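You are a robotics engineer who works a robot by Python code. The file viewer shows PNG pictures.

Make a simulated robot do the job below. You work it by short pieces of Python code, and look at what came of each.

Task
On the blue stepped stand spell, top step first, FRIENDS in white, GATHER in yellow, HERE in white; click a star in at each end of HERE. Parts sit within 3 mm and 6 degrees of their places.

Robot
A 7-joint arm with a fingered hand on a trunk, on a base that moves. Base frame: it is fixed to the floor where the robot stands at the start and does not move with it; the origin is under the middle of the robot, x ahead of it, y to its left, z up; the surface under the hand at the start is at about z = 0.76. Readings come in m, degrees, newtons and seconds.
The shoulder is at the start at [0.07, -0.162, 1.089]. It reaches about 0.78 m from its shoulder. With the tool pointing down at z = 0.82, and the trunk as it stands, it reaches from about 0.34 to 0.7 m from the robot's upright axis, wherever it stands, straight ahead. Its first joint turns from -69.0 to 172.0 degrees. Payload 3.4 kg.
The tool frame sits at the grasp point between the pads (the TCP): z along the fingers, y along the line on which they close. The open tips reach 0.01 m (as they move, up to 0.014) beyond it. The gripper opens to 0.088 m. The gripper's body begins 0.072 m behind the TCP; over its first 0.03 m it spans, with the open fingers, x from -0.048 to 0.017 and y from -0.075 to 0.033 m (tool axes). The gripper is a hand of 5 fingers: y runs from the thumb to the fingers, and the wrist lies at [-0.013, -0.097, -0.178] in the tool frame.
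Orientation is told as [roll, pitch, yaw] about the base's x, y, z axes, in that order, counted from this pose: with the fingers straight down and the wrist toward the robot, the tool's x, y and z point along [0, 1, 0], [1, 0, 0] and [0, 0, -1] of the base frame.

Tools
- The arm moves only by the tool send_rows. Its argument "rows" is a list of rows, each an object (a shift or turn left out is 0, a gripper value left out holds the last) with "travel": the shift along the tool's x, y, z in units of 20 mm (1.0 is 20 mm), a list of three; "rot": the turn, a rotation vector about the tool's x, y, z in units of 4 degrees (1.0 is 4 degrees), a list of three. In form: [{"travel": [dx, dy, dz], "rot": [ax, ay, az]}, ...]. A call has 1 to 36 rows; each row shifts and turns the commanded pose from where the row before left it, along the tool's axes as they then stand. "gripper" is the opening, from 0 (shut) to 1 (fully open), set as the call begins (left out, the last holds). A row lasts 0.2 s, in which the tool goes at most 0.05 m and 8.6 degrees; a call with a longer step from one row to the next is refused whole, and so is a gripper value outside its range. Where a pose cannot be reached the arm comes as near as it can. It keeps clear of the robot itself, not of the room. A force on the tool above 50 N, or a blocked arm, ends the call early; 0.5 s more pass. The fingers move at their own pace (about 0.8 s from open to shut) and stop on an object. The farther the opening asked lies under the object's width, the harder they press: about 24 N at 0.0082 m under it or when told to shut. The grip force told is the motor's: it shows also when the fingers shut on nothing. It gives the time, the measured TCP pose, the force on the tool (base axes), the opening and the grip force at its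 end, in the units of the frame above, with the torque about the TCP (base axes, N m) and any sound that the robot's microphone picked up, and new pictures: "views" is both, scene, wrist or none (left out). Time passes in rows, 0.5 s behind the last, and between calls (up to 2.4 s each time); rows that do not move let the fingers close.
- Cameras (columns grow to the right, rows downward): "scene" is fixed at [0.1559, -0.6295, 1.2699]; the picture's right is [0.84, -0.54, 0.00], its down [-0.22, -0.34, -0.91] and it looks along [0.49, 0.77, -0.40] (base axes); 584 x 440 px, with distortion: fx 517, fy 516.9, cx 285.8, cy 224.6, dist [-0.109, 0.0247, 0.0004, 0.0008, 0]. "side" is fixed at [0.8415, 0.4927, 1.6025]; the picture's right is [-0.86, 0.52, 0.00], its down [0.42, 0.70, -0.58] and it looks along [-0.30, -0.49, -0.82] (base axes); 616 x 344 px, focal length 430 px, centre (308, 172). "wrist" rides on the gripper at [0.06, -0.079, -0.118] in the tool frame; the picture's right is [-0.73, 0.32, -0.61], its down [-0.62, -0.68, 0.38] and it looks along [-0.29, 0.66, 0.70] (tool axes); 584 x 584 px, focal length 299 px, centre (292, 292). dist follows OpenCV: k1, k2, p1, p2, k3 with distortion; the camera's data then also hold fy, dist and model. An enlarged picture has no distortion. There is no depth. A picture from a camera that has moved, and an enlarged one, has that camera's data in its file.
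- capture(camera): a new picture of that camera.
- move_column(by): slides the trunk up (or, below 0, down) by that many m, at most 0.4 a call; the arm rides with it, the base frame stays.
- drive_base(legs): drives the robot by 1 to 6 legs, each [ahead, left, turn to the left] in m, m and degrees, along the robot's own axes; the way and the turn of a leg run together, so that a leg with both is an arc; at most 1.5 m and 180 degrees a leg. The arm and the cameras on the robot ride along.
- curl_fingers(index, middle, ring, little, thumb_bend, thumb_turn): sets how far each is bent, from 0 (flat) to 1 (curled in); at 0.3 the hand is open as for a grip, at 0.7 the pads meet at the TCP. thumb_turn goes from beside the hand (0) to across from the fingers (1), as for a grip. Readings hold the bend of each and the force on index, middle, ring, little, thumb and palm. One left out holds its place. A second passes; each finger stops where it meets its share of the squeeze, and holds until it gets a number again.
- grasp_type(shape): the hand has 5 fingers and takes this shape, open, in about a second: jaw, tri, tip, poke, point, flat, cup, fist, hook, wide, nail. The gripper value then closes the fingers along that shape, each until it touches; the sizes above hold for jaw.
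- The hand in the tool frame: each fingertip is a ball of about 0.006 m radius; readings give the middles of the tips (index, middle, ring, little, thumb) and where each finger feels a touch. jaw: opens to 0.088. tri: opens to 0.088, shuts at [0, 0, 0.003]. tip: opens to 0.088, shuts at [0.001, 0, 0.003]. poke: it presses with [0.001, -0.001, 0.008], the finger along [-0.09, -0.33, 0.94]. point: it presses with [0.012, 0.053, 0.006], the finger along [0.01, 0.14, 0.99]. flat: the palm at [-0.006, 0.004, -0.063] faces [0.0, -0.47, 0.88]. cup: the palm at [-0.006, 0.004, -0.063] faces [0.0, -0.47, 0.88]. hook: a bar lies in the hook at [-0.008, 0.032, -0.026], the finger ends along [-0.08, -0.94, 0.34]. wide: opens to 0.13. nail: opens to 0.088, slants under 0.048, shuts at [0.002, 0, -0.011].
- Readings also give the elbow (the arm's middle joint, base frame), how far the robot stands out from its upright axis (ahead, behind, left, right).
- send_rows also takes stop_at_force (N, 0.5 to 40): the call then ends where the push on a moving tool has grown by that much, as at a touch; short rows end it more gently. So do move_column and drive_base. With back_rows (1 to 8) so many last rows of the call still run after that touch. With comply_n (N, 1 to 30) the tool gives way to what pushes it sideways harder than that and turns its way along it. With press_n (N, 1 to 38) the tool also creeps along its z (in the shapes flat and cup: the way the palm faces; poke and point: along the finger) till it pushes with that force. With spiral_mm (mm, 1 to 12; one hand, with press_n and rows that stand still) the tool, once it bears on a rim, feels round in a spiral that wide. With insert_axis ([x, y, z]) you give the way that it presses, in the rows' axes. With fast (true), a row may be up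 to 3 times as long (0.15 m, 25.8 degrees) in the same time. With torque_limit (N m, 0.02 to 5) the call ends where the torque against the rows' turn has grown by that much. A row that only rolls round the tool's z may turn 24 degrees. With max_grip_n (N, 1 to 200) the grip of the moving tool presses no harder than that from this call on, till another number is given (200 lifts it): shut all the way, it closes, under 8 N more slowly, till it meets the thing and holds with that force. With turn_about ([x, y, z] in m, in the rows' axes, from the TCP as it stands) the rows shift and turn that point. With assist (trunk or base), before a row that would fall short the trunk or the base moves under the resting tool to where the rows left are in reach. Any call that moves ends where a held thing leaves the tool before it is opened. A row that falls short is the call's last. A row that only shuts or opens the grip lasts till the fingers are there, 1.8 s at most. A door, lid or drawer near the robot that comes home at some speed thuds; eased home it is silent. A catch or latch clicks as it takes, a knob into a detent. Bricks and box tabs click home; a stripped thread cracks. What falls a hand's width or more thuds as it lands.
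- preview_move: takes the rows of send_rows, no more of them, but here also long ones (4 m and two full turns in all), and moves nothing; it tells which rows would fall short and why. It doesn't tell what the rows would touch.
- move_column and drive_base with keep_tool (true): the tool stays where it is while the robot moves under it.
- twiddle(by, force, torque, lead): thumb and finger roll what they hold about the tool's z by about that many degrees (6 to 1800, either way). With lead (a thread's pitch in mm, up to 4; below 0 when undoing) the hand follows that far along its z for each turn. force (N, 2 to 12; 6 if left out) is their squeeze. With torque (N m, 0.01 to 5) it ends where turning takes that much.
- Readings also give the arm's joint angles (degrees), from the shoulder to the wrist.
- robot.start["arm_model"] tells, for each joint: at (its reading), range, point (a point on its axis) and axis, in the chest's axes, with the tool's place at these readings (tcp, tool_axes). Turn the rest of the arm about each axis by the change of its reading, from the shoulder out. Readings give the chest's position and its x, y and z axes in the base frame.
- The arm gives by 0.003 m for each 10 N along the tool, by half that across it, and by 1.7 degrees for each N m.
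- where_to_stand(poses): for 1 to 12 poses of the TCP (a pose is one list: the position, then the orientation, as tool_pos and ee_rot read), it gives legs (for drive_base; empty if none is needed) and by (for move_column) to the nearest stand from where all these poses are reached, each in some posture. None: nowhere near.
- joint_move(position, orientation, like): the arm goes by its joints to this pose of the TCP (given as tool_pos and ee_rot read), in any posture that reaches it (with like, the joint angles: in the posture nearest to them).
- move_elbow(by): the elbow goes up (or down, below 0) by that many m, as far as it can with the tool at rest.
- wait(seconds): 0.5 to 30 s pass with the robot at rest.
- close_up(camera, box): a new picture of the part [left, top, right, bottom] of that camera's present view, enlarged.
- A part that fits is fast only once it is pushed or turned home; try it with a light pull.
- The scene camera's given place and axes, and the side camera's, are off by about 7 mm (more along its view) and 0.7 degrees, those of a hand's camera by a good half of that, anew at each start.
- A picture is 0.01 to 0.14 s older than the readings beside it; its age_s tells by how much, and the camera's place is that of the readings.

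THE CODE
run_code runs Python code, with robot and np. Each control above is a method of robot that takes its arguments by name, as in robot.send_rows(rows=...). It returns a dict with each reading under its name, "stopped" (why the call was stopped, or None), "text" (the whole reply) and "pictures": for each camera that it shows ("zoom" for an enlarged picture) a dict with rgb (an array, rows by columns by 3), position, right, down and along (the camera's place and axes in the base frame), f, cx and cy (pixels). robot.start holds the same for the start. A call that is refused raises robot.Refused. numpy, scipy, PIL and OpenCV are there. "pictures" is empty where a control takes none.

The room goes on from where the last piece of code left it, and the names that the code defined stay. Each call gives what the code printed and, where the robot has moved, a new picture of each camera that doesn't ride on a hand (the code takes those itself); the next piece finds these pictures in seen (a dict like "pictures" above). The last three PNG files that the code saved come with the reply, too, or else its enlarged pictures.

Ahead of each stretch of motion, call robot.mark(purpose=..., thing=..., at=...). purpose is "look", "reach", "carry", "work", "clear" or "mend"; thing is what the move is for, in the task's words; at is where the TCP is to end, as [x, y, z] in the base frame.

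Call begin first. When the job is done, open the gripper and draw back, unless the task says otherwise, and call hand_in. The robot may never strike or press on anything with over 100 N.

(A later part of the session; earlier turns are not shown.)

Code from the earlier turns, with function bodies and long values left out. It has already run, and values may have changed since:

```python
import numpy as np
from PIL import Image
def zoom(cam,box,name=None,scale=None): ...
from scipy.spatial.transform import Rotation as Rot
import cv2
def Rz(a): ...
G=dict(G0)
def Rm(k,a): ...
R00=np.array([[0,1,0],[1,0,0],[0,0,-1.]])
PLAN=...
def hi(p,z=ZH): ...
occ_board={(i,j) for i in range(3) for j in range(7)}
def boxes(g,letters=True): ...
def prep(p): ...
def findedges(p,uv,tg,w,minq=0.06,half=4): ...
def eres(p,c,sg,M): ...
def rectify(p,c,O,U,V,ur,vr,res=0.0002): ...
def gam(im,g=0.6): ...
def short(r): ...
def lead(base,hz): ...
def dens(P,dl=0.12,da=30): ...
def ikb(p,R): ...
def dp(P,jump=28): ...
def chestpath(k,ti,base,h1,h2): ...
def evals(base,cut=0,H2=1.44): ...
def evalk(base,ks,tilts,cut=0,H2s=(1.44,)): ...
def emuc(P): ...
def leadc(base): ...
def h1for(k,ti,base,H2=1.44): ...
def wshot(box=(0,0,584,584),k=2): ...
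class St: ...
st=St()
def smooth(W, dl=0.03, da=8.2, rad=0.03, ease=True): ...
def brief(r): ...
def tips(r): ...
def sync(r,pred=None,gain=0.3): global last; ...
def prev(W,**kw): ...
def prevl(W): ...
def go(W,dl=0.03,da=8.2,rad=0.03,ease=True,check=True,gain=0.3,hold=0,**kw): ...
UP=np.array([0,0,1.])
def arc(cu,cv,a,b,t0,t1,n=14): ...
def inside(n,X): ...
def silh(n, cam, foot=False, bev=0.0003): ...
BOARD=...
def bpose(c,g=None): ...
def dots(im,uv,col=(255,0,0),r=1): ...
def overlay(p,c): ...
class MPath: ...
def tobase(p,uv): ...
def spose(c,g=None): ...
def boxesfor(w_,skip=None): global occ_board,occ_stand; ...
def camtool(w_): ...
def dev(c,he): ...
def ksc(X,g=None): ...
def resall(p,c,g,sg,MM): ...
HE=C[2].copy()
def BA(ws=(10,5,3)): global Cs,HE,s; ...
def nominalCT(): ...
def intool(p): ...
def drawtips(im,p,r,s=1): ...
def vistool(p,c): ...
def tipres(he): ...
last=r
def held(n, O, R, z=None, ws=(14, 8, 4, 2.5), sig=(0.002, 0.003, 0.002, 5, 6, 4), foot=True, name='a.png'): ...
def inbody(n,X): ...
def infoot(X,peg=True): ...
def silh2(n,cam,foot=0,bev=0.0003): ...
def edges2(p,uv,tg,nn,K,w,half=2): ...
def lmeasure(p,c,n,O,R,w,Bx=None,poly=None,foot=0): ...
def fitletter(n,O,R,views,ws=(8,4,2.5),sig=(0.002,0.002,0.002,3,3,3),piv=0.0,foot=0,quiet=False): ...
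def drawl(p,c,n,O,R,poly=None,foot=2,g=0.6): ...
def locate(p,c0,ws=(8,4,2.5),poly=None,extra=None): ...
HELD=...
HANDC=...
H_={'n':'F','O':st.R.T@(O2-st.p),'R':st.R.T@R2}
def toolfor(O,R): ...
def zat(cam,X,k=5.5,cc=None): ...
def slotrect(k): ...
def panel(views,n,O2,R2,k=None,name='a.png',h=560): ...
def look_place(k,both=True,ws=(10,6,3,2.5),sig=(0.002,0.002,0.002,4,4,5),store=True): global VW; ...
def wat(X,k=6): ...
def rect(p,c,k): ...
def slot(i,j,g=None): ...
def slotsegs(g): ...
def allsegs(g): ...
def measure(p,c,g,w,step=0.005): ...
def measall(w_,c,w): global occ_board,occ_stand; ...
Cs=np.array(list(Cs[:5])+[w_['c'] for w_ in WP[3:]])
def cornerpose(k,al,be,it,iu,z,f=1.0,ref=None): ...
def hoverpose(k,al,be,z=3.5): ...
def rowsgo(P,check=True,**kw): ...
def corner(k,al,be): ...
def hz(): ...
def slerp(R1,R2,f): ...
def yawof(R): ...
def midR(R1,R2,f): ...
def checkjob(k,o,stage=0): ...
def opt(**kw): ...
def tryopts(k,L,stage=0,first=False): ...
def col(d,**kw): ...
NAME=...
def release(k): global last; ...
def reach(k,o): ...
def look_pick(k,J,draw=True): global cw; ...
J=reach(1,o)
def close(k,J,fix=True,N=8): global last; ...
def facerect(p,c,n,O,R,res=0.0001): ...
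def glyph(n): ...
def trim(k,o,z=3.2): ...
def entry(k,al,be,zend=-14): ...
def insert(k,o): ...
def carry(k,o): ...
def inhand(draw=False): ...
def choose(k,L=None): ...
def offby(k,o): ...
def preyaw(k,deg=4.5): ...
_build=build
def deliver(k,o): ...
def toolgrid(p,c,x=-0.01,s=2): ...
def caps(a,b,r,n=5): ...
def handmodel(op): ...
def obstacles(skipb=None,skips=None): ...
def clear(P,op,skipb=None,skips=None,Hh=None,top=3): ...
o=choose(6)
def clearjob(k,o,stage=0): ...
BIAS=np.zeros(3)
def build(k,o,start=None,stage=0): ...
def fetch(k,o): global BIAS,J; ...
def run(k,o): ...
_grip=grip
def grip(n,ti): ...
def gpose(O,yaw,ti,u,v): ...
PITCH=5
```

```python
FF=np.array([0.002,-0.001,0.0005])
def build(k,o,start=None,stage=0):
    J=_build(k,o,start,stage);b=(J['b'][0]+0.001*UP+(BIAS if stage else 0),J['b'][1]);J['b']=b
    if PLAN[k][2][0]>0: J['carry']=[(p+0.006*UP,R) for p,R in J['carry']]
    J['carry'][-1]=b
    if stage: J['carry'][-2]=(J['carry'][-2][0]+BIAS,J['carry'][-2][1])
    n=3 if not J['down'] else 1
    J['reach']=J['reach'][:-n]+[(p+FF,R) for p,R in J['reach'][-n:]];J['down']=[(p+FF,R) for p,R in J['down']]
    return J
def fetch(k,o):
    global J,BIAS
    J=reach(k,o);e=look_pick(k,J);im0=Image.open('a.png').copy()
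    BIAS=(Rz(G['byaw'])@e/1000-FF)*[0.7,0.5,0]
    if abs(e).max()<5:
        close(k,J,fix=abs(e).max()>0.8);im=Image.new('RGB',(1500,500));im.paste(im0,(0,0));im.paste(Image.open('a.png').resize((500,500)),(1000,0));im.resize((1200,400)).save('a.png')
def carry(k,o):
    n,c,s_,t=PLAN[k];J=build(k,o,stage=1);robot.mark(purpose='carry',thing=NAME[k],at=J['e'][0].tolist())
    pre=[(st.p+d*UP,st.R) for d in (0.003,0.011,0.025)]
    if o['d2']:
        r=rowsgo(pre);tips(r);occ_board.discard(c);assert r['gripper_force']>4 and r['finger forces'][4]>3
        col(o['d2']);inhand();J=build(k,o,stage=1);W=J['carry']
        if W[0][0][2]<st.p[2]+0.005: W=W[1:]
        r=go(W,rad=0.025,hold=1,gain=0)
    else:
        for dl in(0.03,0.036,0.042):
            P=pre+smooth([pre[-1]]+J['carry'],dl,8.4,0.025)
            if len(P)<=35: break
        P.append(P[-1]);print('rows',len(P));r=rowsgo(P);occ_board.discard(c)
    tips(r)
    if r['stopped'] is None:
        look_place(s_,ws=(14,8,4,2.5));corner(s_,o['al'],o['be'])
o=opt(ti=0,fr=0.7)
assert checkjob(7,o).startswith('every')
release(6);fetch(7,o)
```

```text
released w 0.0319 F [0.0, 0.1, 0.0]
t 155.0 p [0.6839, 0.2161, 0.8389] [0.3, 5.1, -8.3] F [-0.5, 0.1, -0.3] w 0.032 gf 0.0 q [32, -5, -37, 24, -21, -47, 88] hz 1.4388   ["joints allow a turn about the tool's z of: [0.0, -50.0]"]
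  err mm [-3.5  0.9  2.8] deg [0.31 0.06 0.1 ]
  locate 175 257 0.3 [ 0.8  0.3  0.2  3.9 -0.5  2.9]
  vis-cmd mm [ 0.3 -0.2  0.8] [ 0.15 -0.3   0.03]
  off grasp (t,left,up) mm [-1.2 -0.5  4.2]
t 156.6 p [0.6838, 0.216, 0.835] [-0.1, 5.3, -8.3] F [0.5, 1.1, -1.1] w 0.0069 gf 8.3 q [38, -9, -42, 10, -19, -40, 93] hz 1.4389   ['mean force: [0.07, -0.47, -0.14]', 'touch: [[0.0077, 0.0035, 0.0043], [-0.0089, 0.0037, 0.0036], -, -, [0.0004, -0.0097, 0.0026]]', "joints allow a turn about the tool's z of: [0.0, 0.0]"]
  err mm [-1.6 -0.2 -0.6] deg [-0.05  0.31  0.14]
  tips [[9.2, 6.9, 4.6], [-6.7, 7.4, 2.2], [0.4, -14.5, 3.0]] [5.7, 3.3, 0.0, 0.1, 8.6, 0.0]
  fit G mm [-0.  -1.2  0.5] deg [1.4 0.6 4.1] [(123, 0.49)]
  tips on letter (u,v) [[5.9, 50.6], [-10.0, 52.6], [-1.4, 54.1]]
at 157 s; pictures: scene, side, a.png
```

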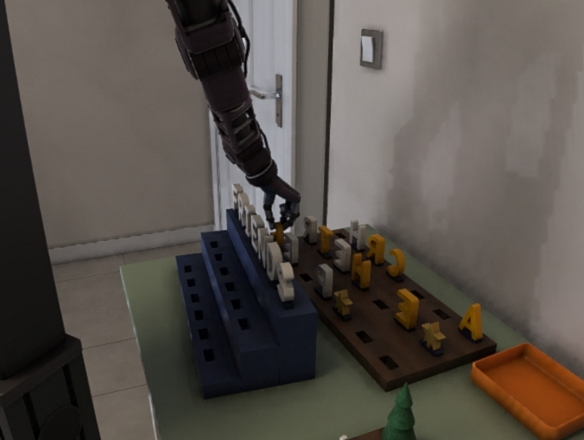

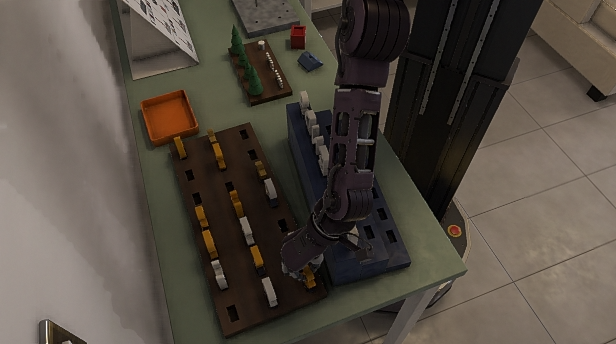

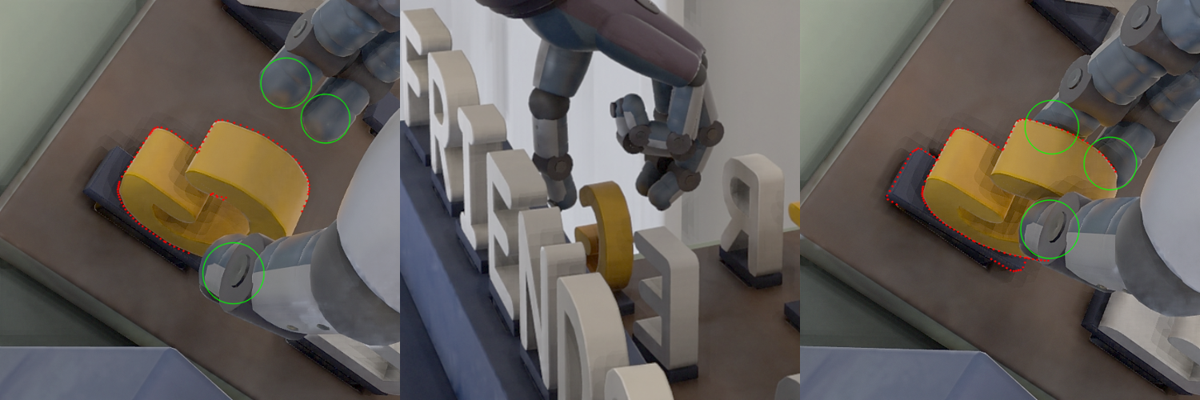

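```python
clearjob(7,o,1)
ok=run(7,o)
```

```text
carry 18.4:letter-board@0/108 18.6:letter-mid step@107/108 19.5:letter-s(0, 0)@60/108
   entry 14.2:thumb-s(0, 0)@9/12 15.4:thumb-s(0, 1)@9/12 18.6:tip-top step@11/12 | open 11.3:thumb-s(0, 0)@0/10 12.1:tip-top step@0/10
would fall short: row 2, 3, 4, 5 (row 2: the arm would meet the robot's body; short by 0.032 m and 0.0 degrees; another posture of the arm reaches the last pose; with assist the robot looks for a place from which the rows are in reach)
at 157 s; pictures: scene, side
```

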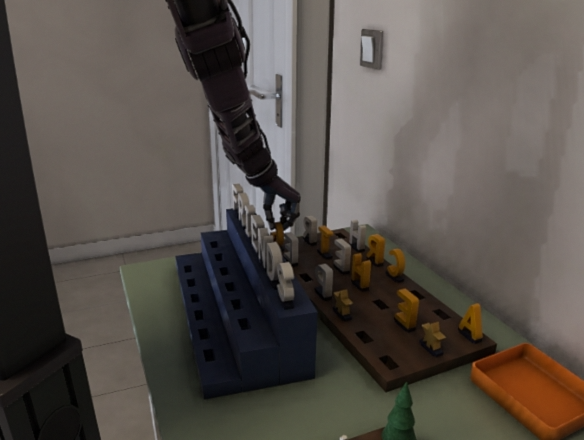

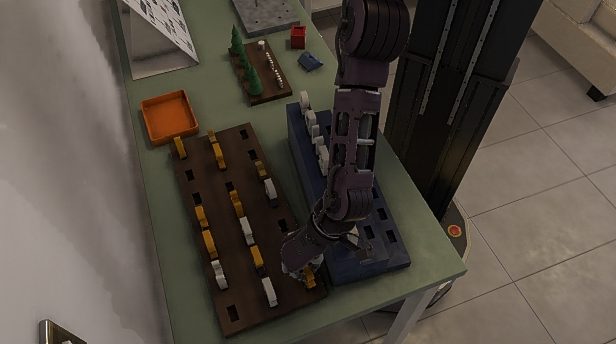

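```python
build0=build
def build(k,o,start=None,stage=0):
    J=build0(k,o,start,stage)
    if 'z1' in o:
        a=J['a'];W=J['carry'];top=W[-2][0][2]
        J['carry']=[(hi(a[0],o['z1']),a[1]),(hi(a[0],top)+o.get('s1',0),midR(a[1],J['b'][1],o['f1']))]+[(hi(a[0]*0.5+J['b'][0]*0.5,top)+o['sh'],midR(a[1],J['b'][1],0.5+o['f1']/2))]+W[-2:]
    return J
L=[dict(z1=z1,f1=f1,s1=np.array(s1)) for z1 in(0.9,0.87) for f1 in(0.25,0.45) for s1 in([0,0,0],[0.02,-0.04,0])]
tryopts(7,L,1)
clearjob(7,opt(**L[0]),1);clearjob(7,opt(**L[-1]),1)
Image.new('RGB',(8,8)).save('a.png')
```

```text
{'z1': 0.9, 'f1': 0.25, 's1': array([0, 0, 0])} OK
{'z1': 0.9, 'f1': 0.25, 's1': array([ 0.02, -0.04,  0.  ])} OK
{'z1': 0.9, 'f1': 0.45, 's1': array([0, 0, 0])} OK
{'z1': 0.9, 'f1': 0.45, 's1': array([ 0.02, -0.04,  0.  ])} OK
{'z1': 0.87, 'f1': 0.25, 's1': array([0, 0, 0])} OK
{'z1': 0.87, 'f1': 0.25, 's1': array([ 0.02, -0.04,  0.  ])} OK
{'z1': 0.87, 'f1': 0.45, 's1': array([0, 0, 0])} OK
{'z1': 0.87, 'f1': 0.45, 's1': array([ 0.02, -0.04,  0.  ])} OK
   carry 18.4:letter-board@0/93 18.7:letter-mid step@92/93 19.5:letter-s(0, 0)@54/93
   entry 14.2:thumb-s(0, 0)@9/12 15.4:thumb-s(0, 1)@9/12 18.6:tip-top step@11/12 | open 11.3:thumb-s(0, 0)@0/10 12.1:tip-top step@0/10
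   carry 18.3:letter-board@0/90 18.6:letter-mid step@89/90 19.4:letter-s(0, 0)@59/90
   entry 14.2:thumb-s(0, 0)@9/12 15.4:thumb-s(0, 1)@9/12 18.6:tip-top step@11/12 | open 11.3:thumb-s(0, 0)@0/10 12.1:tip-top step@0/10
at 157 s; pictures: scene, side, a.png
```

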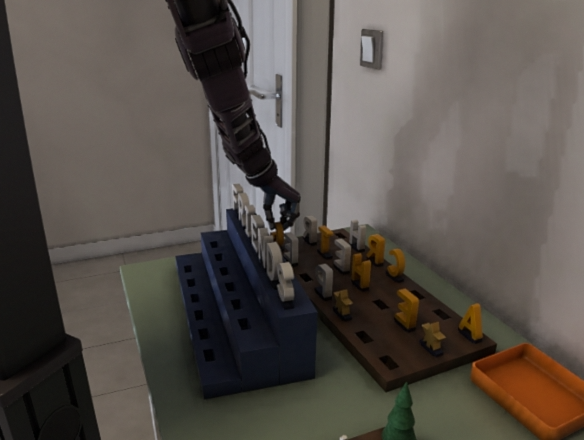

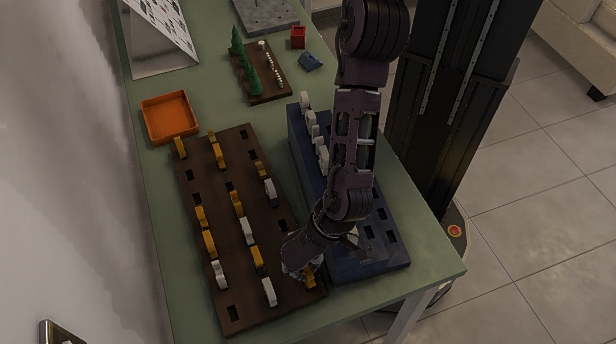

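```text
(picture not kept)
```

```python
o=opt(z1=0.9,f1=0.35)
ok=run(7,o)
```

```text
rows 30
t 163.6 p [0.5197, 0.2102, 0.9051] [-3.8, 12.8, 158.4] F [0.0, 0.0, 0.1] w 0.0075 gf 8.3 q [40, 19, -83, 74, 71, -58, -80] hz 1.4391   ['touch: [[0.0073, 0.0028, 0.0037], [-0.0083, 0.0028, 0.0023], -, -, [-0.0005, -0.0108, 0.0022]]', "joints allow a turn about the tool's z of: [120.0, -120.0]"]
  err mm [ 0.2  0.6 -1.1] deg [-0.29  0.57 -0.05]
  tips [[8.4, 6.2, 4.2], [-8.9, 7.7, 2.2], [0.3, -14.0, 2.2]] [5.6, 3.1, 0.0, 0.1, 8.6, 0.0]
  locate 288 305 0.21 [-0.3  1.3 -1.9  0.7 -0.6  1.7]
  vis-cmd mm [ 3.3 -1.2 -1.7] [-0.35  0.57 -0.05]
  fit G mm [-0.8  0.4 -0.5] deg [-0.3 -3.9  1.9] [(111, 0.65), (110, 0.3), (135, 0.32)]
  vs slot: peg mm [ 5.5 -0.   7.6] deg [  4.  -11.6   1.4]
  corner inset t,u,z [6.5 0.3 5.3]
  off 4.7 2.4 4.1
t 165.1 p [0.5195, 0.2103, 0.9029] [-4.7, 9.5, 156.8] F [0.2, 0.6, -1.5] w 0.0077 gf 8.2 q [39, 20, -81, 73, 75, -57, -83] hz 1.4391   ['touch: [[0.0087, 0.0037, 0.0038], [-0.008, 0.0043, 0.0031], -, -, [-0.0004, -0.0104, 0.0028]]', "joints allow a turn about the tool's z of: [120.0, -150.0]"]
  err mm [-3.   1.6 -0.2] deg [ 0.04 -0.47  0.07]
  locate 287 287 0.17 [ 0.9  0.7 -1.4  1.7  0.7  1.4]
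  vis-cmd mm [-1.2 -0.4 -0.4] [ 0.05 -0.26  0.04]
  fit G mm [ 0.  -0.   0.1] deg [ 0.1 -0.1 -0.2] [(114, 0.52), (109, 0.43), (133, 0.22)]
  vs slot: peg mm [0.3 0.6 5.1] deg [ 5.2 -8.3 -0.5]
  corner inset t,u,z [0.7 1.1 2.8]
t 167.8 p [0.528, 0.2146, 0.8852] [1.7, 1.7, 157.9] F [-0.8, -1.2, 0.7] w 0.0081 gf 8.2 q [40, 12, -76, 50, 88, -64, -101] hz 1.4392   ['touch: [[0.0086, 0.003, 0.0037], [-0.0069, 0.0033, 0.0032], -, -, [0.0013, -0.0106, 0.002]]', "joints allow a turn about the tool's z of: [140.0, -30.0]"]
  err mm [-4.   3.7  0.5] deg [-0.23  0.01  0.02]
  tips [[8.4, 6.2, 4.2], [-7.3, 8.0, 3.4], [0.3, -14.0, 2.2]] [5.7, 3.0, 0.0, 0.1, 8.8, 0.0]
  locate 205 205 0.11 [-0.4  1.  -1.6  0.2 -2.   0.5]
  vis-cmd mm [ 3.6 -2.4  0.3] [-0.06  0.04 -0.14]
  fit G mm [ 0.3 -0.7  0.4] deg [ 0.9  0.1 -0.3] [(116, 0.69), (115, 0.33), (91, 0.21)]
  vs slot: peg mm [ -0.5   1.1 -12.7] deg [ 0.6  0.  -0.5]
  seated [-0.5  1.  -0.7]
at 168 s; pictures: scene, side, b.png, a.png
```

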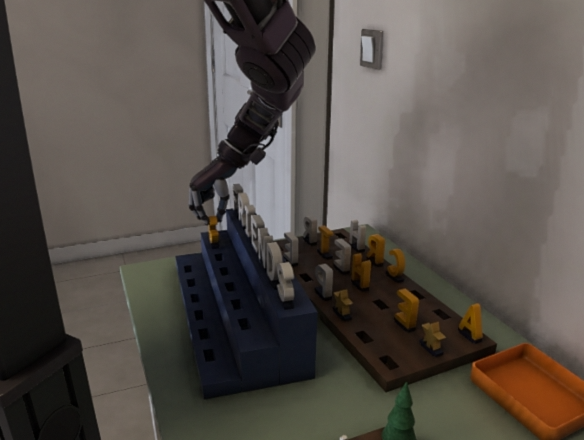

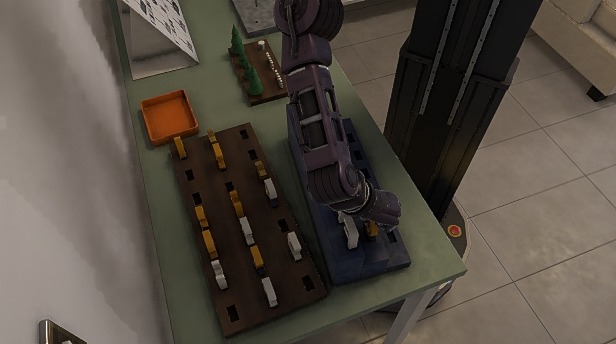

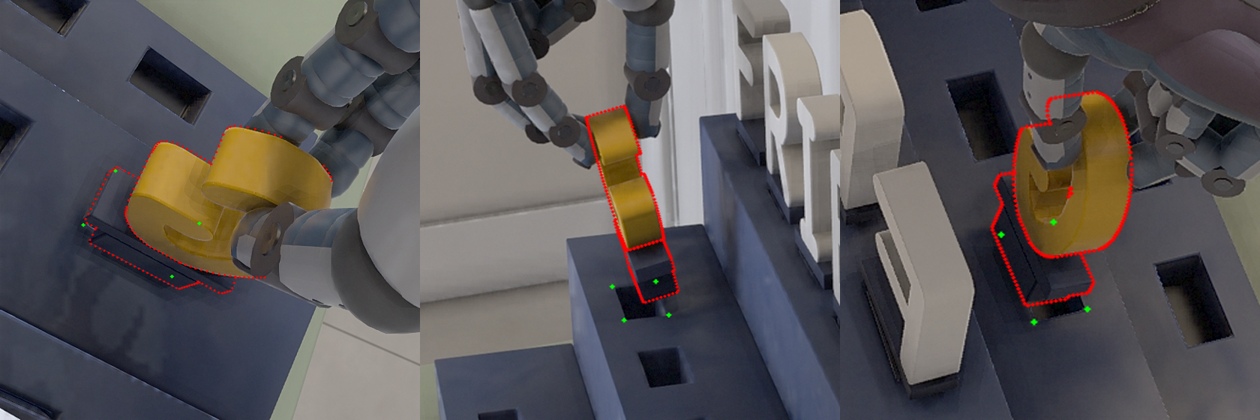

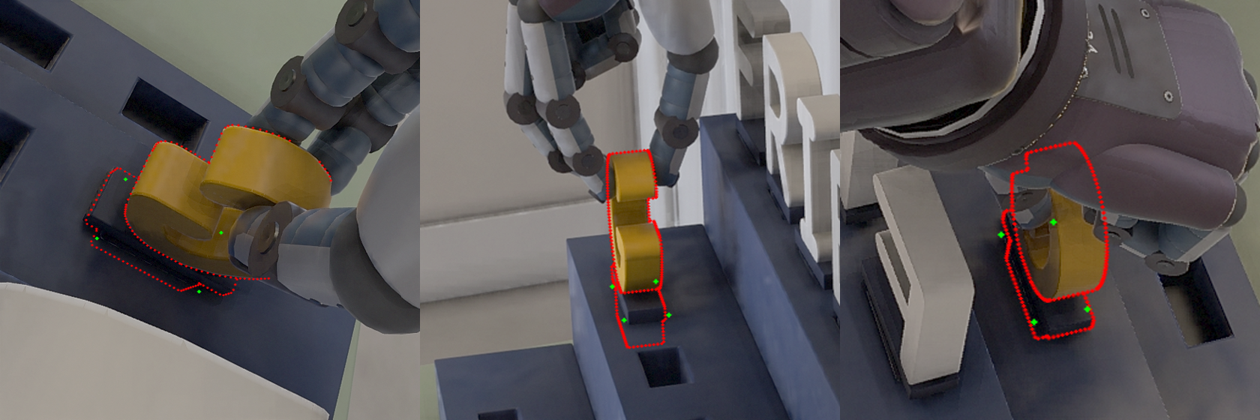

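```python
PITCH=0
def setturn(k,t):
    n,c,s_,_=PLAN[k];PLAN[k]=(n,c,s_,t);BOARD[c]=(n,t)
setturn(8,0);print('straight')
tryopts(8,[dict(ti=ti,d1=d1,d2=-d1,be=-8,al=al) for ti,d1 in((20,-0.06),(28,-0.06),(28,-0.11)) for al in(5,-5)])
clearjob(8,opt(ti=28,d1=-0.06,d2=0.06))
setturn(8,1);print('turned')
tryopts(8,[dict(ti=0,d1=d1,d2=-d1,**ex) for d1 in(0,-0.06) for ex in({},dict(z1=0.9,f1=0.2,s1=np.array([-0.04,0.04,0])))])
clearjob(8,opt(ti=0))
Image.new('RGB',(8,8)).save('a.png')
```

```text
straight
{'ti': 20, 'd1': -0.06, 'd2': 0.06, 'be': -8, 'al': 5} OK
{'ti': 20, 'd1': -0.06, 'd2': 0.06, 'be': -8, 'al': -5} row 8, 9 (row 8: joint 3, 5 at its end ; short by 0.293 m and 8.0 degrees; another posture
{'ti': 28, 'd1': -0.06, 'd2': 0.06, 'be': -8, 'al': 5} OK
{'ti': 28, 'd1': -0.06, 'd2': 0.06, 'be': -8, 'al': -5} OK
{'ti': 28, 'd1': -0.11, 'd2': 0.11, 'be': -8, 'al': 5} OK
{'ti': 28, 'd1': -0.11, 'd2': 0.11, 'be': -8, 'al': -5} OK
   reach 12.1:thumb-s(0, 0)@0/98 13.0:thumb-s(0, 1)@0/98 14.5:tip-s(0, 0)@0/98
   carry 14.5:finger-s(0, 2)@84/86 15.0:letter-s(1, 0)@84/86 18.3:letter-board@0/86
   entry 3.6:finger-top step@11/12 4.6:finger-s(0, 2)@9/12 8.1:tip-top step@11/12 | open -3.8:finger-top step@0/10 -2.8:tip-top step@0/10
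turned
{'ti': 0, 'd1': 0, 'd2': 0} OK
{'ti': 0, 'd1': 0, 'd2': 0, 'z1': 0.9, 'f1': 0.2, 's1': array([-0.04,  0.04,  0.  ])} OK
{'ti': 0, 'd1': -0.06, 'd2': 0.06} OK
{'ti': 0, 'd1': -0.06, 'd2': 0.06, 'z1': 0.9, 'f1': 0.2, 's1': array([-0.04,  0.04,  0.  ])} OK
   reach 12.1:thumb-s(0, 0)@0/95 13.0:thumb-s(0, 1)@0/95 14.5:tip-s(0, 0)@0/95
   carry 15.0:letter-s(1, 0)@102/106 18.3:letter-board@0/106 18.7:letter-mid step@105/106
   entry 10.0:thumb-top step@11/12 10.3:palm-s(0, 1)@11/12 10.8:thumb-s(0, 1)@9/12 | open 4.9:thumb-top step@0/10 6.1:tip-top step@0/10
at 168 s; pictures: scene, side, a.png
```

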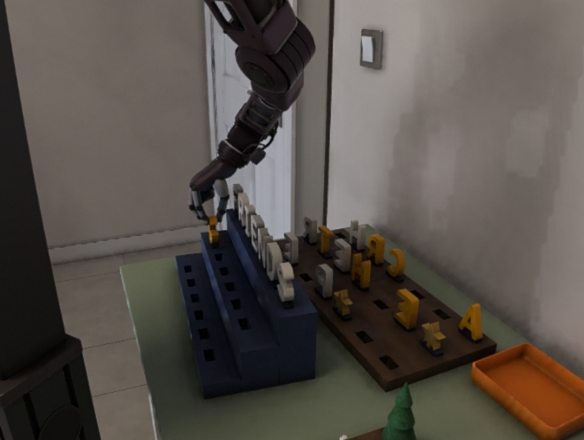

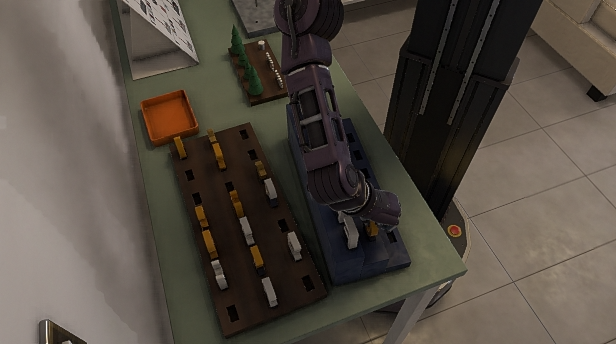

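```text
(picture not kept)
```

```python
_grip2=grip
def grip(n,ti):
    if n=='A': return (0,39.8)
    return _grip2(n,ti)
def release(k,op=0.3):
    global last
    robot.mark(purpose='clear',thing=NAME[k],at=(st.p+0.03*UP).tolist())
    r=robot.send_rows(rows=[{}],gripper=op);last=r;print('  released w',r['width'],'F',r['contact_force'])
def reach(k,o):
    J=build(k,o);robot.mark(purpose='reach',thing=NAME[k],at=J['a'][0].tolist())
    for dl in(0.03,0.036,0.042):
        if len(smooth([(st.p,st.R)]+J['reach'],dl,8.4,0.025))<=36: break
    go(J['reach'],dl=dl,da=8.4,rad=0.025,gain=0.4,gripper=0.35)
    if o['d1']:
        col(o['d1']);go(J['down'],dl=0.02,gain=0.4)
    return J
def fetch(k,o,fine=False):
    global J,BIAS
    J=reach(k,o);e=look_pick(k,J)
    BIAS=(Rz(G['byaw'])@e/1000-FF)*[0.7,0.5,0]
    if abs(e).max()>4.5 or (fine and abs(e[1:]).max()>1.8):
        go([J['a']],dl=0.004,ease=False,gain=0,hold=1);e=look_pick(k,J)
    im0=Image.open('a.png').copy()
    if abs(e).max()<4.5:
        close(k,J,fix=abs(e).max()>0.8);im=Image.new('RGB',(1500,500));im.paste(im0,(0,0));im.paste(Image.open('a.png').resize((500,500)),(1000,0));im.resize((1200,400)).save('a.png')
o=opt(ti=0,z1=0.9,f1=0.2,s1=np.array([-0.04,0.04,0]));m=clearjob(8,o)
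assert checkjob(8,o).startswith('every')
release(7);fetch(8,o,True)
```

```text
reach 12.1:thumb-s(0, 0)@0/95 13.0:thumb-s(0, 1)@0/95 14.5:tip-s(0, 0)@0/95
   carry 15.0:letter-s(1, 0)@97/98 18.3:letter-board@0/98 18.6:letter-mid step@97/98
   entry 7.7:palm-s(0, 1)@11/12 9.0:thumb-top step@11/12 10.3:ring-s(1, 0)@11/12 | open 2.9:thumb-top step@0/10 4.4:tip-top step@0/10
  released w 0.0263 F [-0.3, -0.1, 0.8]
t 175.4 p [0.7787, -0.2194, 0.8207] [0.1, 0.0, -8.2] F [-0.8, 0.0, 0.4] w 0.0305 gf 0.0 q [15, 36, -30, 23, 43, -6, 27] hz 1.4373   ["joints allow a turn about the tool's z of: [0.0, 0.0]"]
  err mm [-1.2  0.9 -1.9] deg [ 0.1  -0.01  0.23]
  locate 48 53 0.07 [-1.1 -0.6 -1.   0.5  0.5 -0.2]
  vis-cmd mm [-1.   1.4 -1.2] [ 0.15 -0.21  0.29]
  off grasp (t,left,up) mm [ 0.4  0.8 -1.5]
t 177.6 p [0.7786, -0.2199, 0.8233] [0.2, 0.0, -8.7] F [0.1, -0.2, 0.1] w 0.0065 gf 7.8 q [13, 36, -23, 27, 34, -9, 31] hz 1.4373   ['mean force: [0.18, 0.0, 0.24]', 'touch: [[0.0075, 0.0042, 0.0037], [-0.0075, 0.0054, 0.0024], -, -, [-0.0002, -0.0087, 0.003]]', "joints allow a turn about the tool's z of: [0.0, 0.0]"]
  err mm [ 0.7 -0.6  1.2] deg [ 0.2  -0.03 -0.27]
  tips [[8.6, 6.9, 3.4], [-7.8, 9.6, 2.0], [0.2, -13.3, 3.3]] [5.6, 3.6, 0.1, 0.1, 9.0, 0.0]
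  fit A mm [-1.9  0.8  0.7] deg [ 0.7 -2.2  5.3] [(101, 0.66)]
  tips on letter (u,v) [[8.8, 39.1], [-7.8, 40.4], [2.3, 38.3]]
at 178 s; pictures: scene, side, a.png
```

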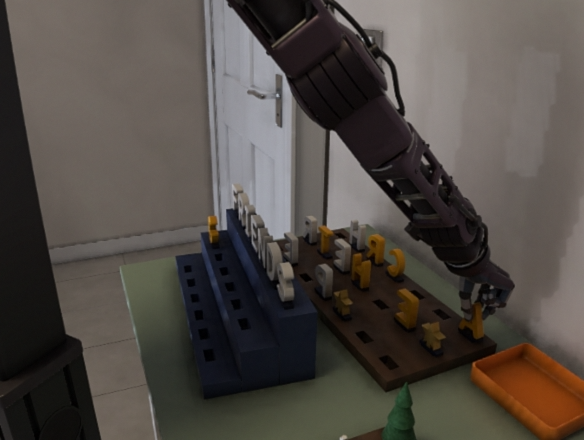

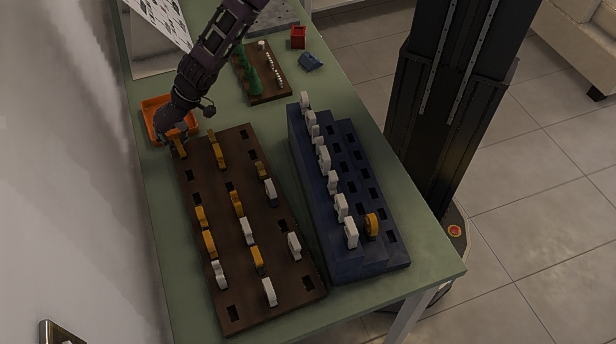

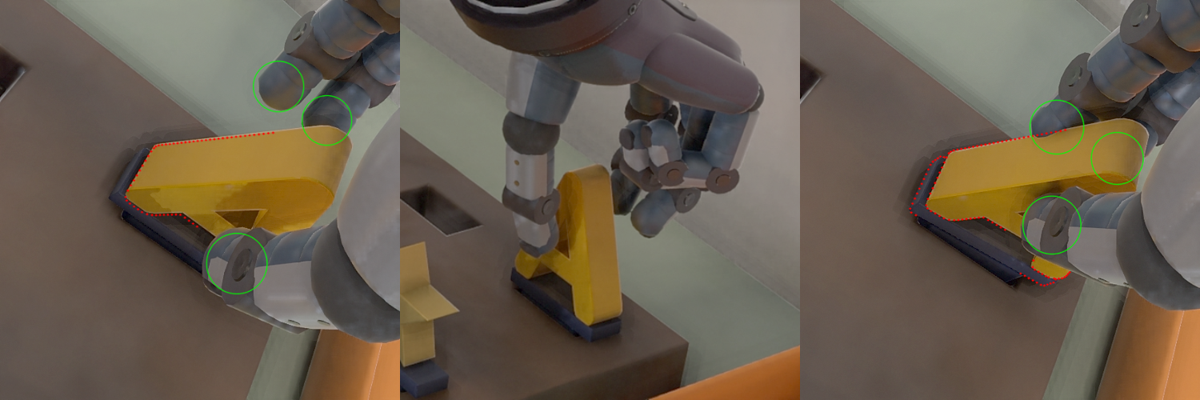

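```python
m=clearjob(8,o,1)
if min(m[:2])>4: ok=run(8,o)
```

```text
carry 14.5:letter-s(1, 0)@95/96 18.6:letter-board@0/96 18.6:letter-mid step@95/96
   entry 3.8:palm-s(0, 1)@11/12 6.4:thumb-s(0, 2)@11/12 7.0:thumb-top step@11/12 | open 0.6:thumb-top step@0/10 2.1:tip-top step@0/10
at 178 s; pictures: none, as the robot has not moved
```

```python
ok=run(8,o)
```

```text
rows 31
t 185.0 p [0.51, 0.1574, 0.8922] [-4.9, 5.1, 157.5] F [0.6, 0.1, 0.6] w 0.0057 gf 7.9 q [30, 27, -71, 78, 75, -59, -92] hz 1.4386   ['touch: [[0.0065, 0.0046, 0.0037], [-0.0078, 0.0044, 0.0029], -, -, [-0.0001, -0.0093, 0.0027]]', "joints allow a turn about the tool's z of: [110.0, -160.0]"]
  err mm [ 2.7  4.2 -0.5] deg [ 0.05  0.19 -0.29]
  tips [[7.1, 7.4, 4.0], [-7.8, 9.6, 2.0], [0.2, -13.3, 3.3]] [5.5, 3.2, 0.1, 0.0, 8.7, 0.0]
  locate 267 267 0.2 [-0.9  1.6 -1.6 -1.   1.3  1.2]
  vis-cmd mm [ 1.9 -2.7 -0.3] [ 0.12  0.14 -0.1 ]
  fit A mm [-1.3 -0.3 -1.2] deg [ 2.6 -1.2 -2.3] [(101, 0.43), (191, 0.25), (96, 0.25)]
  vs slot: peg mm [3.8 7.1 7.5] deg [ 7.7 -8.8 -2.9]
  corner inset t,u,z [3.7 8.  4.5]
  off 6.6 2.3 3.8
t 185.7 p [0.5083, 0.1526, 0.8911] [-1.9, 4.9, 160.1] F [0.0, 0.1, -0.7] w 0.0055 gf 8.1 q [31, 26, -72, 76, 76, -63, -93] hz 1.4386   ['touch: [[0.0074, 0.0044, 0.0046], [-0.0084, 0.0048, 0.0032], -, -, [0.0001, -0.0089, 0.0032]]', "joints allow a turn about the tool's z of: [110.0, -160.0]"]
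  err mm [-0.8  0.8  0.9] deg [-0.21 -0.35  0.06]
  locate 263 263 0.14 [ 0.5  2.5 -1.2  0.1  1.4  1.7]
  vis-cmd mm [ 0.8 -0.5  1. ] [-0.15 -0.21  0.03]
  fit A mm [-0.1  0.2  0.1] deg [-0.4 -0.1  0.6] [(103, 0.34), (111, 0.22), (90, 0.26)]
  vs slot: peg mm [2.2 0.6 6.4] deg [ 4.5 -8.4  0.3]
  corner inset t,u,z [2.8 1.  4.3]
t 188.5 p [0.5152, 0.1551, 0.8719] [2.9, -3.3, 160.0] F [-0.6, 1.0, 2.1] w 0.0057 gf 7.4 q [32, 19, -69, 56, 87, -69, -108] hz 1.4387   ['touch: [[0.0066, 0.004, 0.0042], [-0.0084, 0.0047, 0.003], -, -, [0.0012, -0.0092, 0.0024]]', "joints allow a turn about the tool's z of: [150.0, -100.0]"]
  err mm [-1.4  1.8  0.2] deg [ 0.19 -0.11  0.12]
  tips [[8.2, 7.8, 3.9], [-6.3, 8.9, 3.8], [0.2, -13.3, 3.3]] [5.8, 3.4, 0.0, 0.0, 8.3, 0.1]
  locate 63 63 0.04 [-0.6  1.6 -1.5  0.6  0.3  0.9]
  vis-cmd mm [ 0.9 -0.8  0.4] [ 0.16 -0.06  0.11]
  fit A mm [ 0.9 -0.3  1. ] deg [-0.2  1.7 -0.2] [(62, 0.63), (107, 0.17), (51, 0.38)]
  vs slot: peg mm [  0.   -0.8 -12.6] deg [-0.   1.7 -0.1]
  seated [ 0.4 -0.8 -0.6]
at 189 s; pictures: scene, side, b.png, a.png
```

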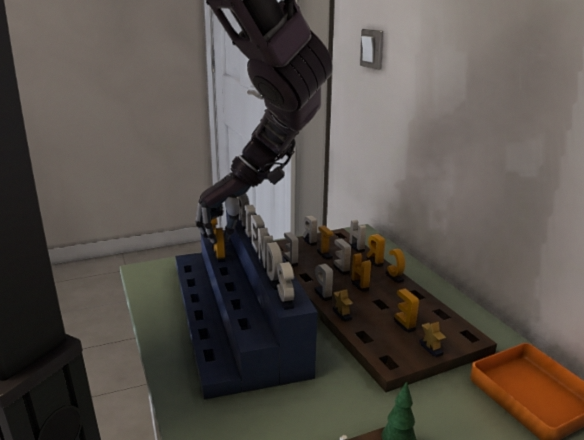

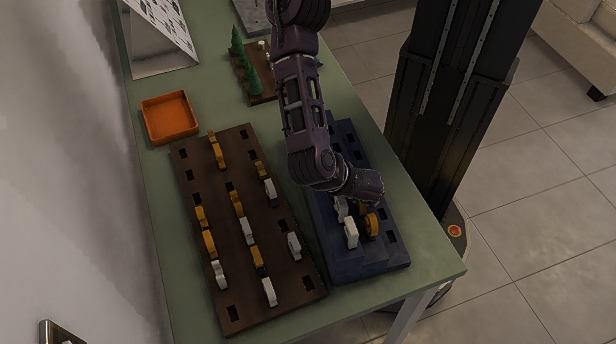

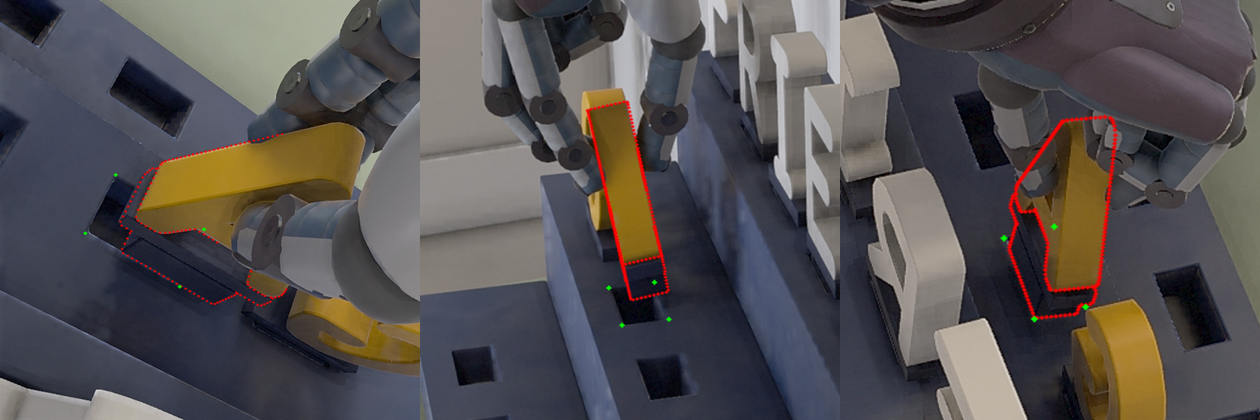

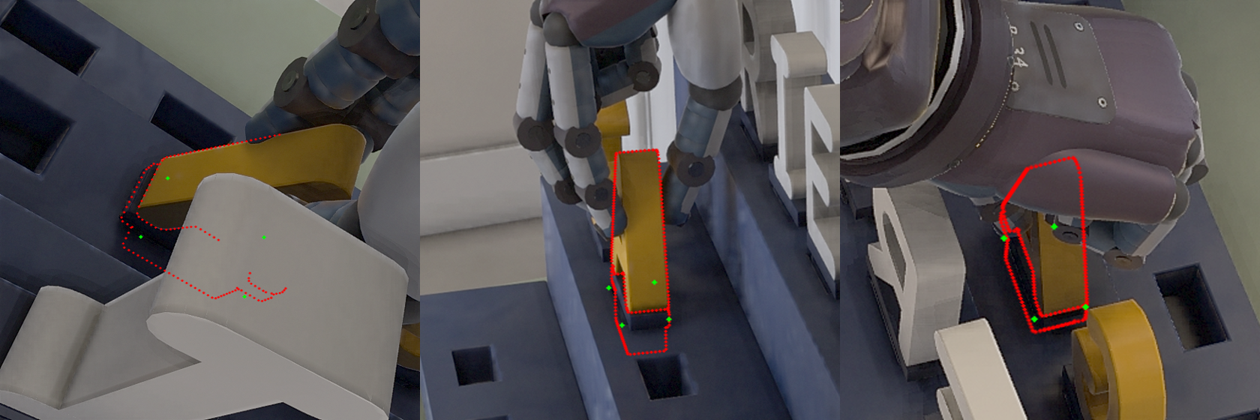

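```python
print(clear([(st.p,st.R)],0,top=5))
zz=zat('scene',st.p+st.R@[0,-0.04,-0.04],6);zd_=zat('side',st.p+st.R@[0,-0.04,-0.04],6)
Image.fromarray(np.hstack([cv2.resize(gam(zz['rgb']),(800,607),interpolation=cv2.INTER_CUBIC),cv2.resize(gam(zd_['rgb'])[:,136:480],(607,607),interpolation=cv2.INTER_CUBIC)])).save('a.png')
def look_place(k,both=True,ws=(10,6,3,2.5),sig=(0.002,0.002,0.002,4,4,5),store=True):
    global VW
    O,R=spose(k);n=H_['n']
    p=wshot((0,170,420,584),2);c,w_=locate(p,HE,poly=HELD);v=vistool(p,c);print('  vis-cmd mm',((v[0]-st.p)*1000).round(1),Rot.from_matrix(v[1]@st.R.T).as_rotvec(degrees=True).round(2));st.p,st.R=v
    Bx=boxes(G);VW=[(zoom('wrist',[165,275,335,445]),c,Bx,HANDC),(zat('scene',O+0.035*UP),Cs[0],Bx,None),(zat('side',O+0.035*UP),Cs[1],Bx,None)]
    O2,R2=fitletter(n,st.p+st.R@H_['O'],st.R@H_['R'],VW,ws,sig,0.055,1)
    H_.update(O=st.R.T@(O2-st.p),R=st.R.T@R2)
    print('  vs slot: peg mm',(R.T@(O2-0.012*R2[:,2]-O)*1000).round(1),'deg',Rot.from_matrix(R.T@R2).as_rotvec(degrees=True).round(1))
    panel(VW,n,O2,R2,k);return O2,R2
setturn(9,0);print('straight')
tryopts(9,[dict(ti=ti,be=-8,al=5) for ti in(20,28)]);clearjob(9,opt(ti=28))
setturn(9,1);print('turned')
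tryopts(9,[dict(ti=0,z1=0.9,f1=0.3),dict(ti=10,z1=0.9,f1=0.3)]);clearjob(9,opt(ti=0,z1=0.9,f1=0.3))
```

```text
[(np.float64(-6.0), 'tip', 's(1, 1)', '0/1'), (np.float64(1.5), 'ring', 's(1, 1)', '0/1'), (np.float64(3.5), 'finger', 's(1, 1)', '0/1'), (np.float64(3.5), 'palm', 's(0, 1)', '0/1'), (np.float64(3.8), 'thumb', 's(0, 2)', '0/1')]
straight
{'ti': 20, 'be': -8, 'al': 5} OK
{'ti': 28, 'be': -8, 'al': 5} OK
   reach 2.1:thumb-s(0, 2)@0/96 3.8:thumb-s(0, 1)@0/96 8.5:ring-b(1, 2)@95/96
   carry 15.0:letter-s(1, 1)@58/62 16.1:finger-s(0, 3)@61/62 18.3:letter-board@0/62
   entry 4.6:finger-s(0, 3)@9/12 8.7:finger-s(0, 2)@9/12 10.1:finger-top step@11/12 | open -2.4:finger-s(0, 3)@0/10 5.1:finger-s(0, 2)@0/10
turned
{'ti': 0, 'z1': 0.9, 'f1': 0.3} OK
{'ti': 10, 'z1': 0.9, 'f1': 0.3} OK
   reach 2.2:thumb-s(0, 2)@0/95 3.8:thumb-s(0, 1)@0/95 9.7:tip-s(0, 2)@0/95
   carry 15.0:letter-s(1, 1)@94/95 18.3:letter-board@0/95 18.6:letter-mid step@94/95
   entry 10.8:thumb-s(0, 2)@9/12 10.8:thumb-s(0, 3)@9/12 18.0:thumb-top step@11/12 | open 8.0:thumb-s(0, 2)@0/10 8.0:thumb-s(0, 3)@0/10
at 189 s; pictures: scene, side, a.png
```

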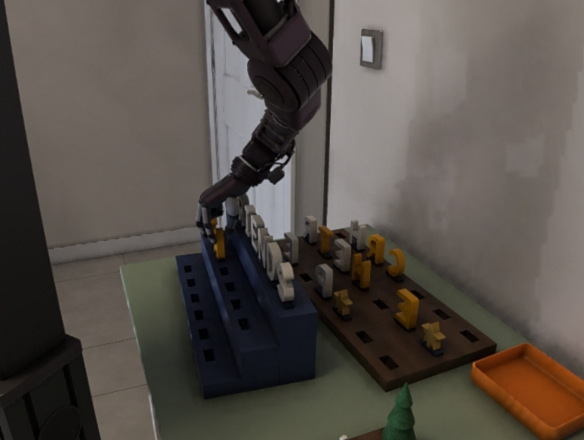

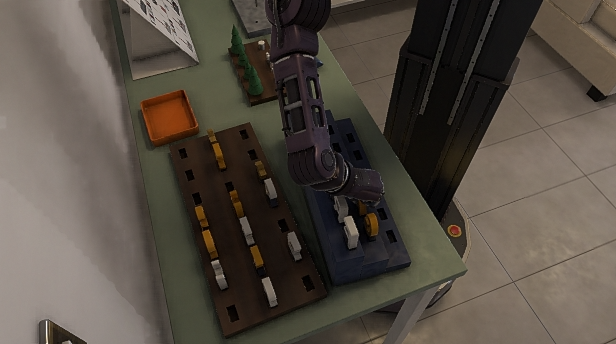

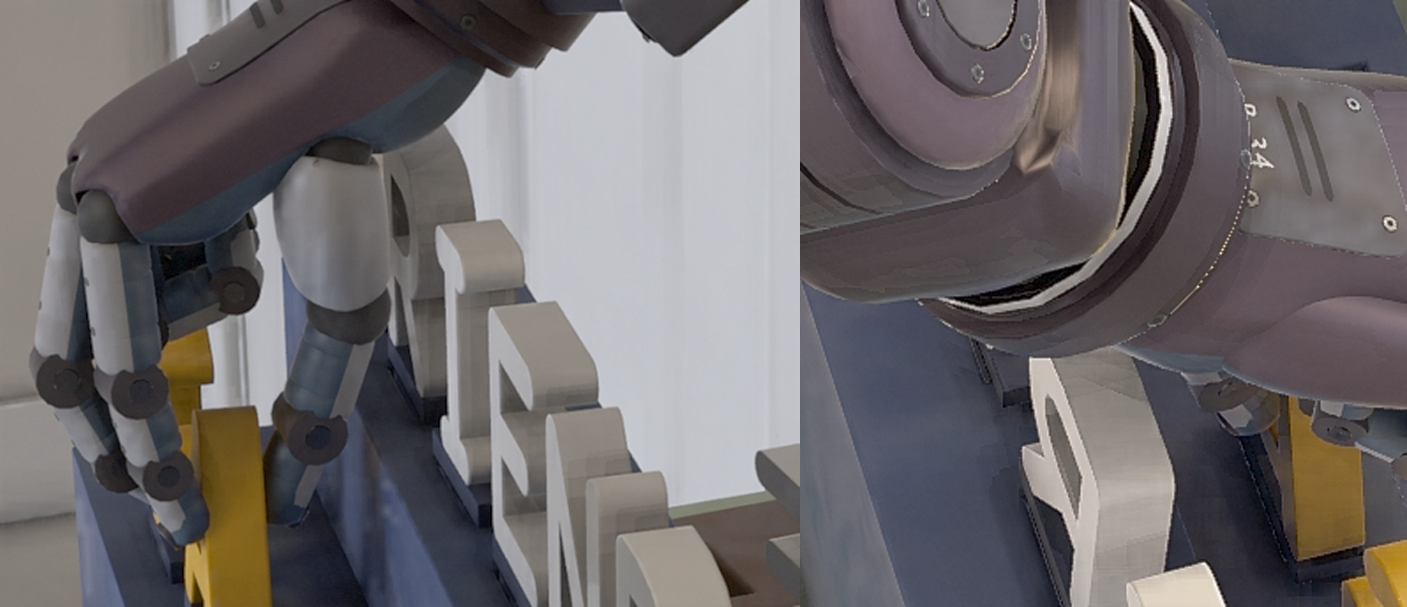

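```python
def outpath(lean=5):
    Rs_=Rz(G['syaw']);sg=-1 if yawof(st.R)>60 else -1;R1=Rs_@Rm(1,np.radians(sg*lean))@Rs_.T@st.R
    return [(st.p+0.012*UP,R1),(hi(st.p,max(0.958,st.p[2]+0.04)),R1)]
def release(k,op=0.27,lean=5):
    W=outpath(lean);robot.mark(purpose='clear',thing=NAME[k],at=W[-1][0].tolist())
    P=[(st.p,st.R)]*2+[(st.p+0.004*UP,slerp(st.R,W[0][1],0.5)),W[0]]+smooth(W,0.025,8,0,False)
    r=rowsgo(P,gripper=op)
_build1=build
def build(k,o,start=None,stage=0):
    J=_build1(k,o,start,stage)
    if stage==0 and st.p[2]>0.95: J['reach'][0]=(hi(st.p,st.p[2]+0.007),st.R)
    return J
def reach(k,o):
    J=build(k,o);robot.mark(purpose='reach',thing=NAME[k],at=J['a'][0].tolist())
    for dl in(0.03,0.036,0.042):
        if len(smooth([(st.p,st.R)]+J['reach'],dl,8.4,0.025))<=36: break
    print('   clearance',[(float(a),b,c,d) for a,b,c,d in clear(smooth([(st.p,st.R)]+J['reach']+J['down'],0.008,2.2,0.025),1,PLAN[k][1],None,top=2)])
    go(J['reach'],dl=dl,da=8.4,rad=0.025,gain=0.4,gripper=0.38)
    if o['d1']:
        col(o['d1']);go(J['down'],dl=0.02,gain=0.4)
    return J
release(8)
o=opt(ti=0,z1=0.9,f1=0.3);tx=checkjob(9,o);print(tx)
if tx.startswith('every'): fetch(9,o)
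```

```text
t 191.1 p [0.5142, 0.1552, 0.9575] [2.6, 1.8, 160.0] F [0.2, 0.0, 0.2] w 0.0233 gf 0.1 q [39, 30, -75, 85, 84, -70, -84] hz 1.4383   ["joints allow a turn about the tool's z of: [160.0, -160.0]"]
  err mm [-3.3  2.7 -0.5] deg [-0.02 -0.15  0.01]
every row is in reach
   clearance [(24.9, 'tip', 's(0, 2)', '8/89'), (26.3, 'tip', 's(0, 1)', '7/89')]
t 196.4 p [0.7559, 0.136, 0.8389] [0.1, 0.1, -8.0] F [0.3, -0.7, -0.6] w 0.0313 gf 0.1 q [31, 3, -30, 26, -25, -39, 83] hz 1.438   ["joints allow a turn about the tool's z of: [0.0, -40.0]"]
  err mm [ 1.8 -0.3  1.3] deg [0.11 0.08 0.43]
  locate 46 308 0.18 [ 1.1 -1.2 -1.1 -2.3  1.5  0.2]
  vis-cmd mm [1.1 0.7 1.5] [ 0.07 -0.16  0.16]
  off grasp (t,left,up) mm [3.8 0.1 2.5]
t 197.9 p [0.7518, 0.1357, 0.836] [-0.3, 0.3, -8.7] F [-0.7, 0.0, 0.2] w 0.0084 gf 8.1 q [31, 2, -29, 25, -25, -40, 84] hz 1.438   ['mean force: [0.17, 0.0, 0.3]', 'touch: [[0.0059, 0.0079, 0.0033], [-0.0072, 0.0076, 0.003], -, -, [0.0005, -0.0063, 0.0032]]', "joints allow a turn about the tool's z of: [0.0, -40.0]"]
  err mm [-0.3 -1.6 -1.1] deg [-0.25  0.34 -0.27]
  tips [[7.2, 12.0, 3.8], [-7.2, 11.7, 2.6], [-0.2, -9.7, 2.9]] [3.9, 4.0, 0.1, 0.1, 7.8, 0.0]
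  fit T mm [-3.5 -1.5  1.6] deg [ 0.8 -2.9  1.2] [(97, 0.42)]
  tips on letter (u,v) [[5.5, 53.0], [-8.9, 54.0], [-1.4, 52.7]]
at 198 s; pictures: scene, side, a.png
```

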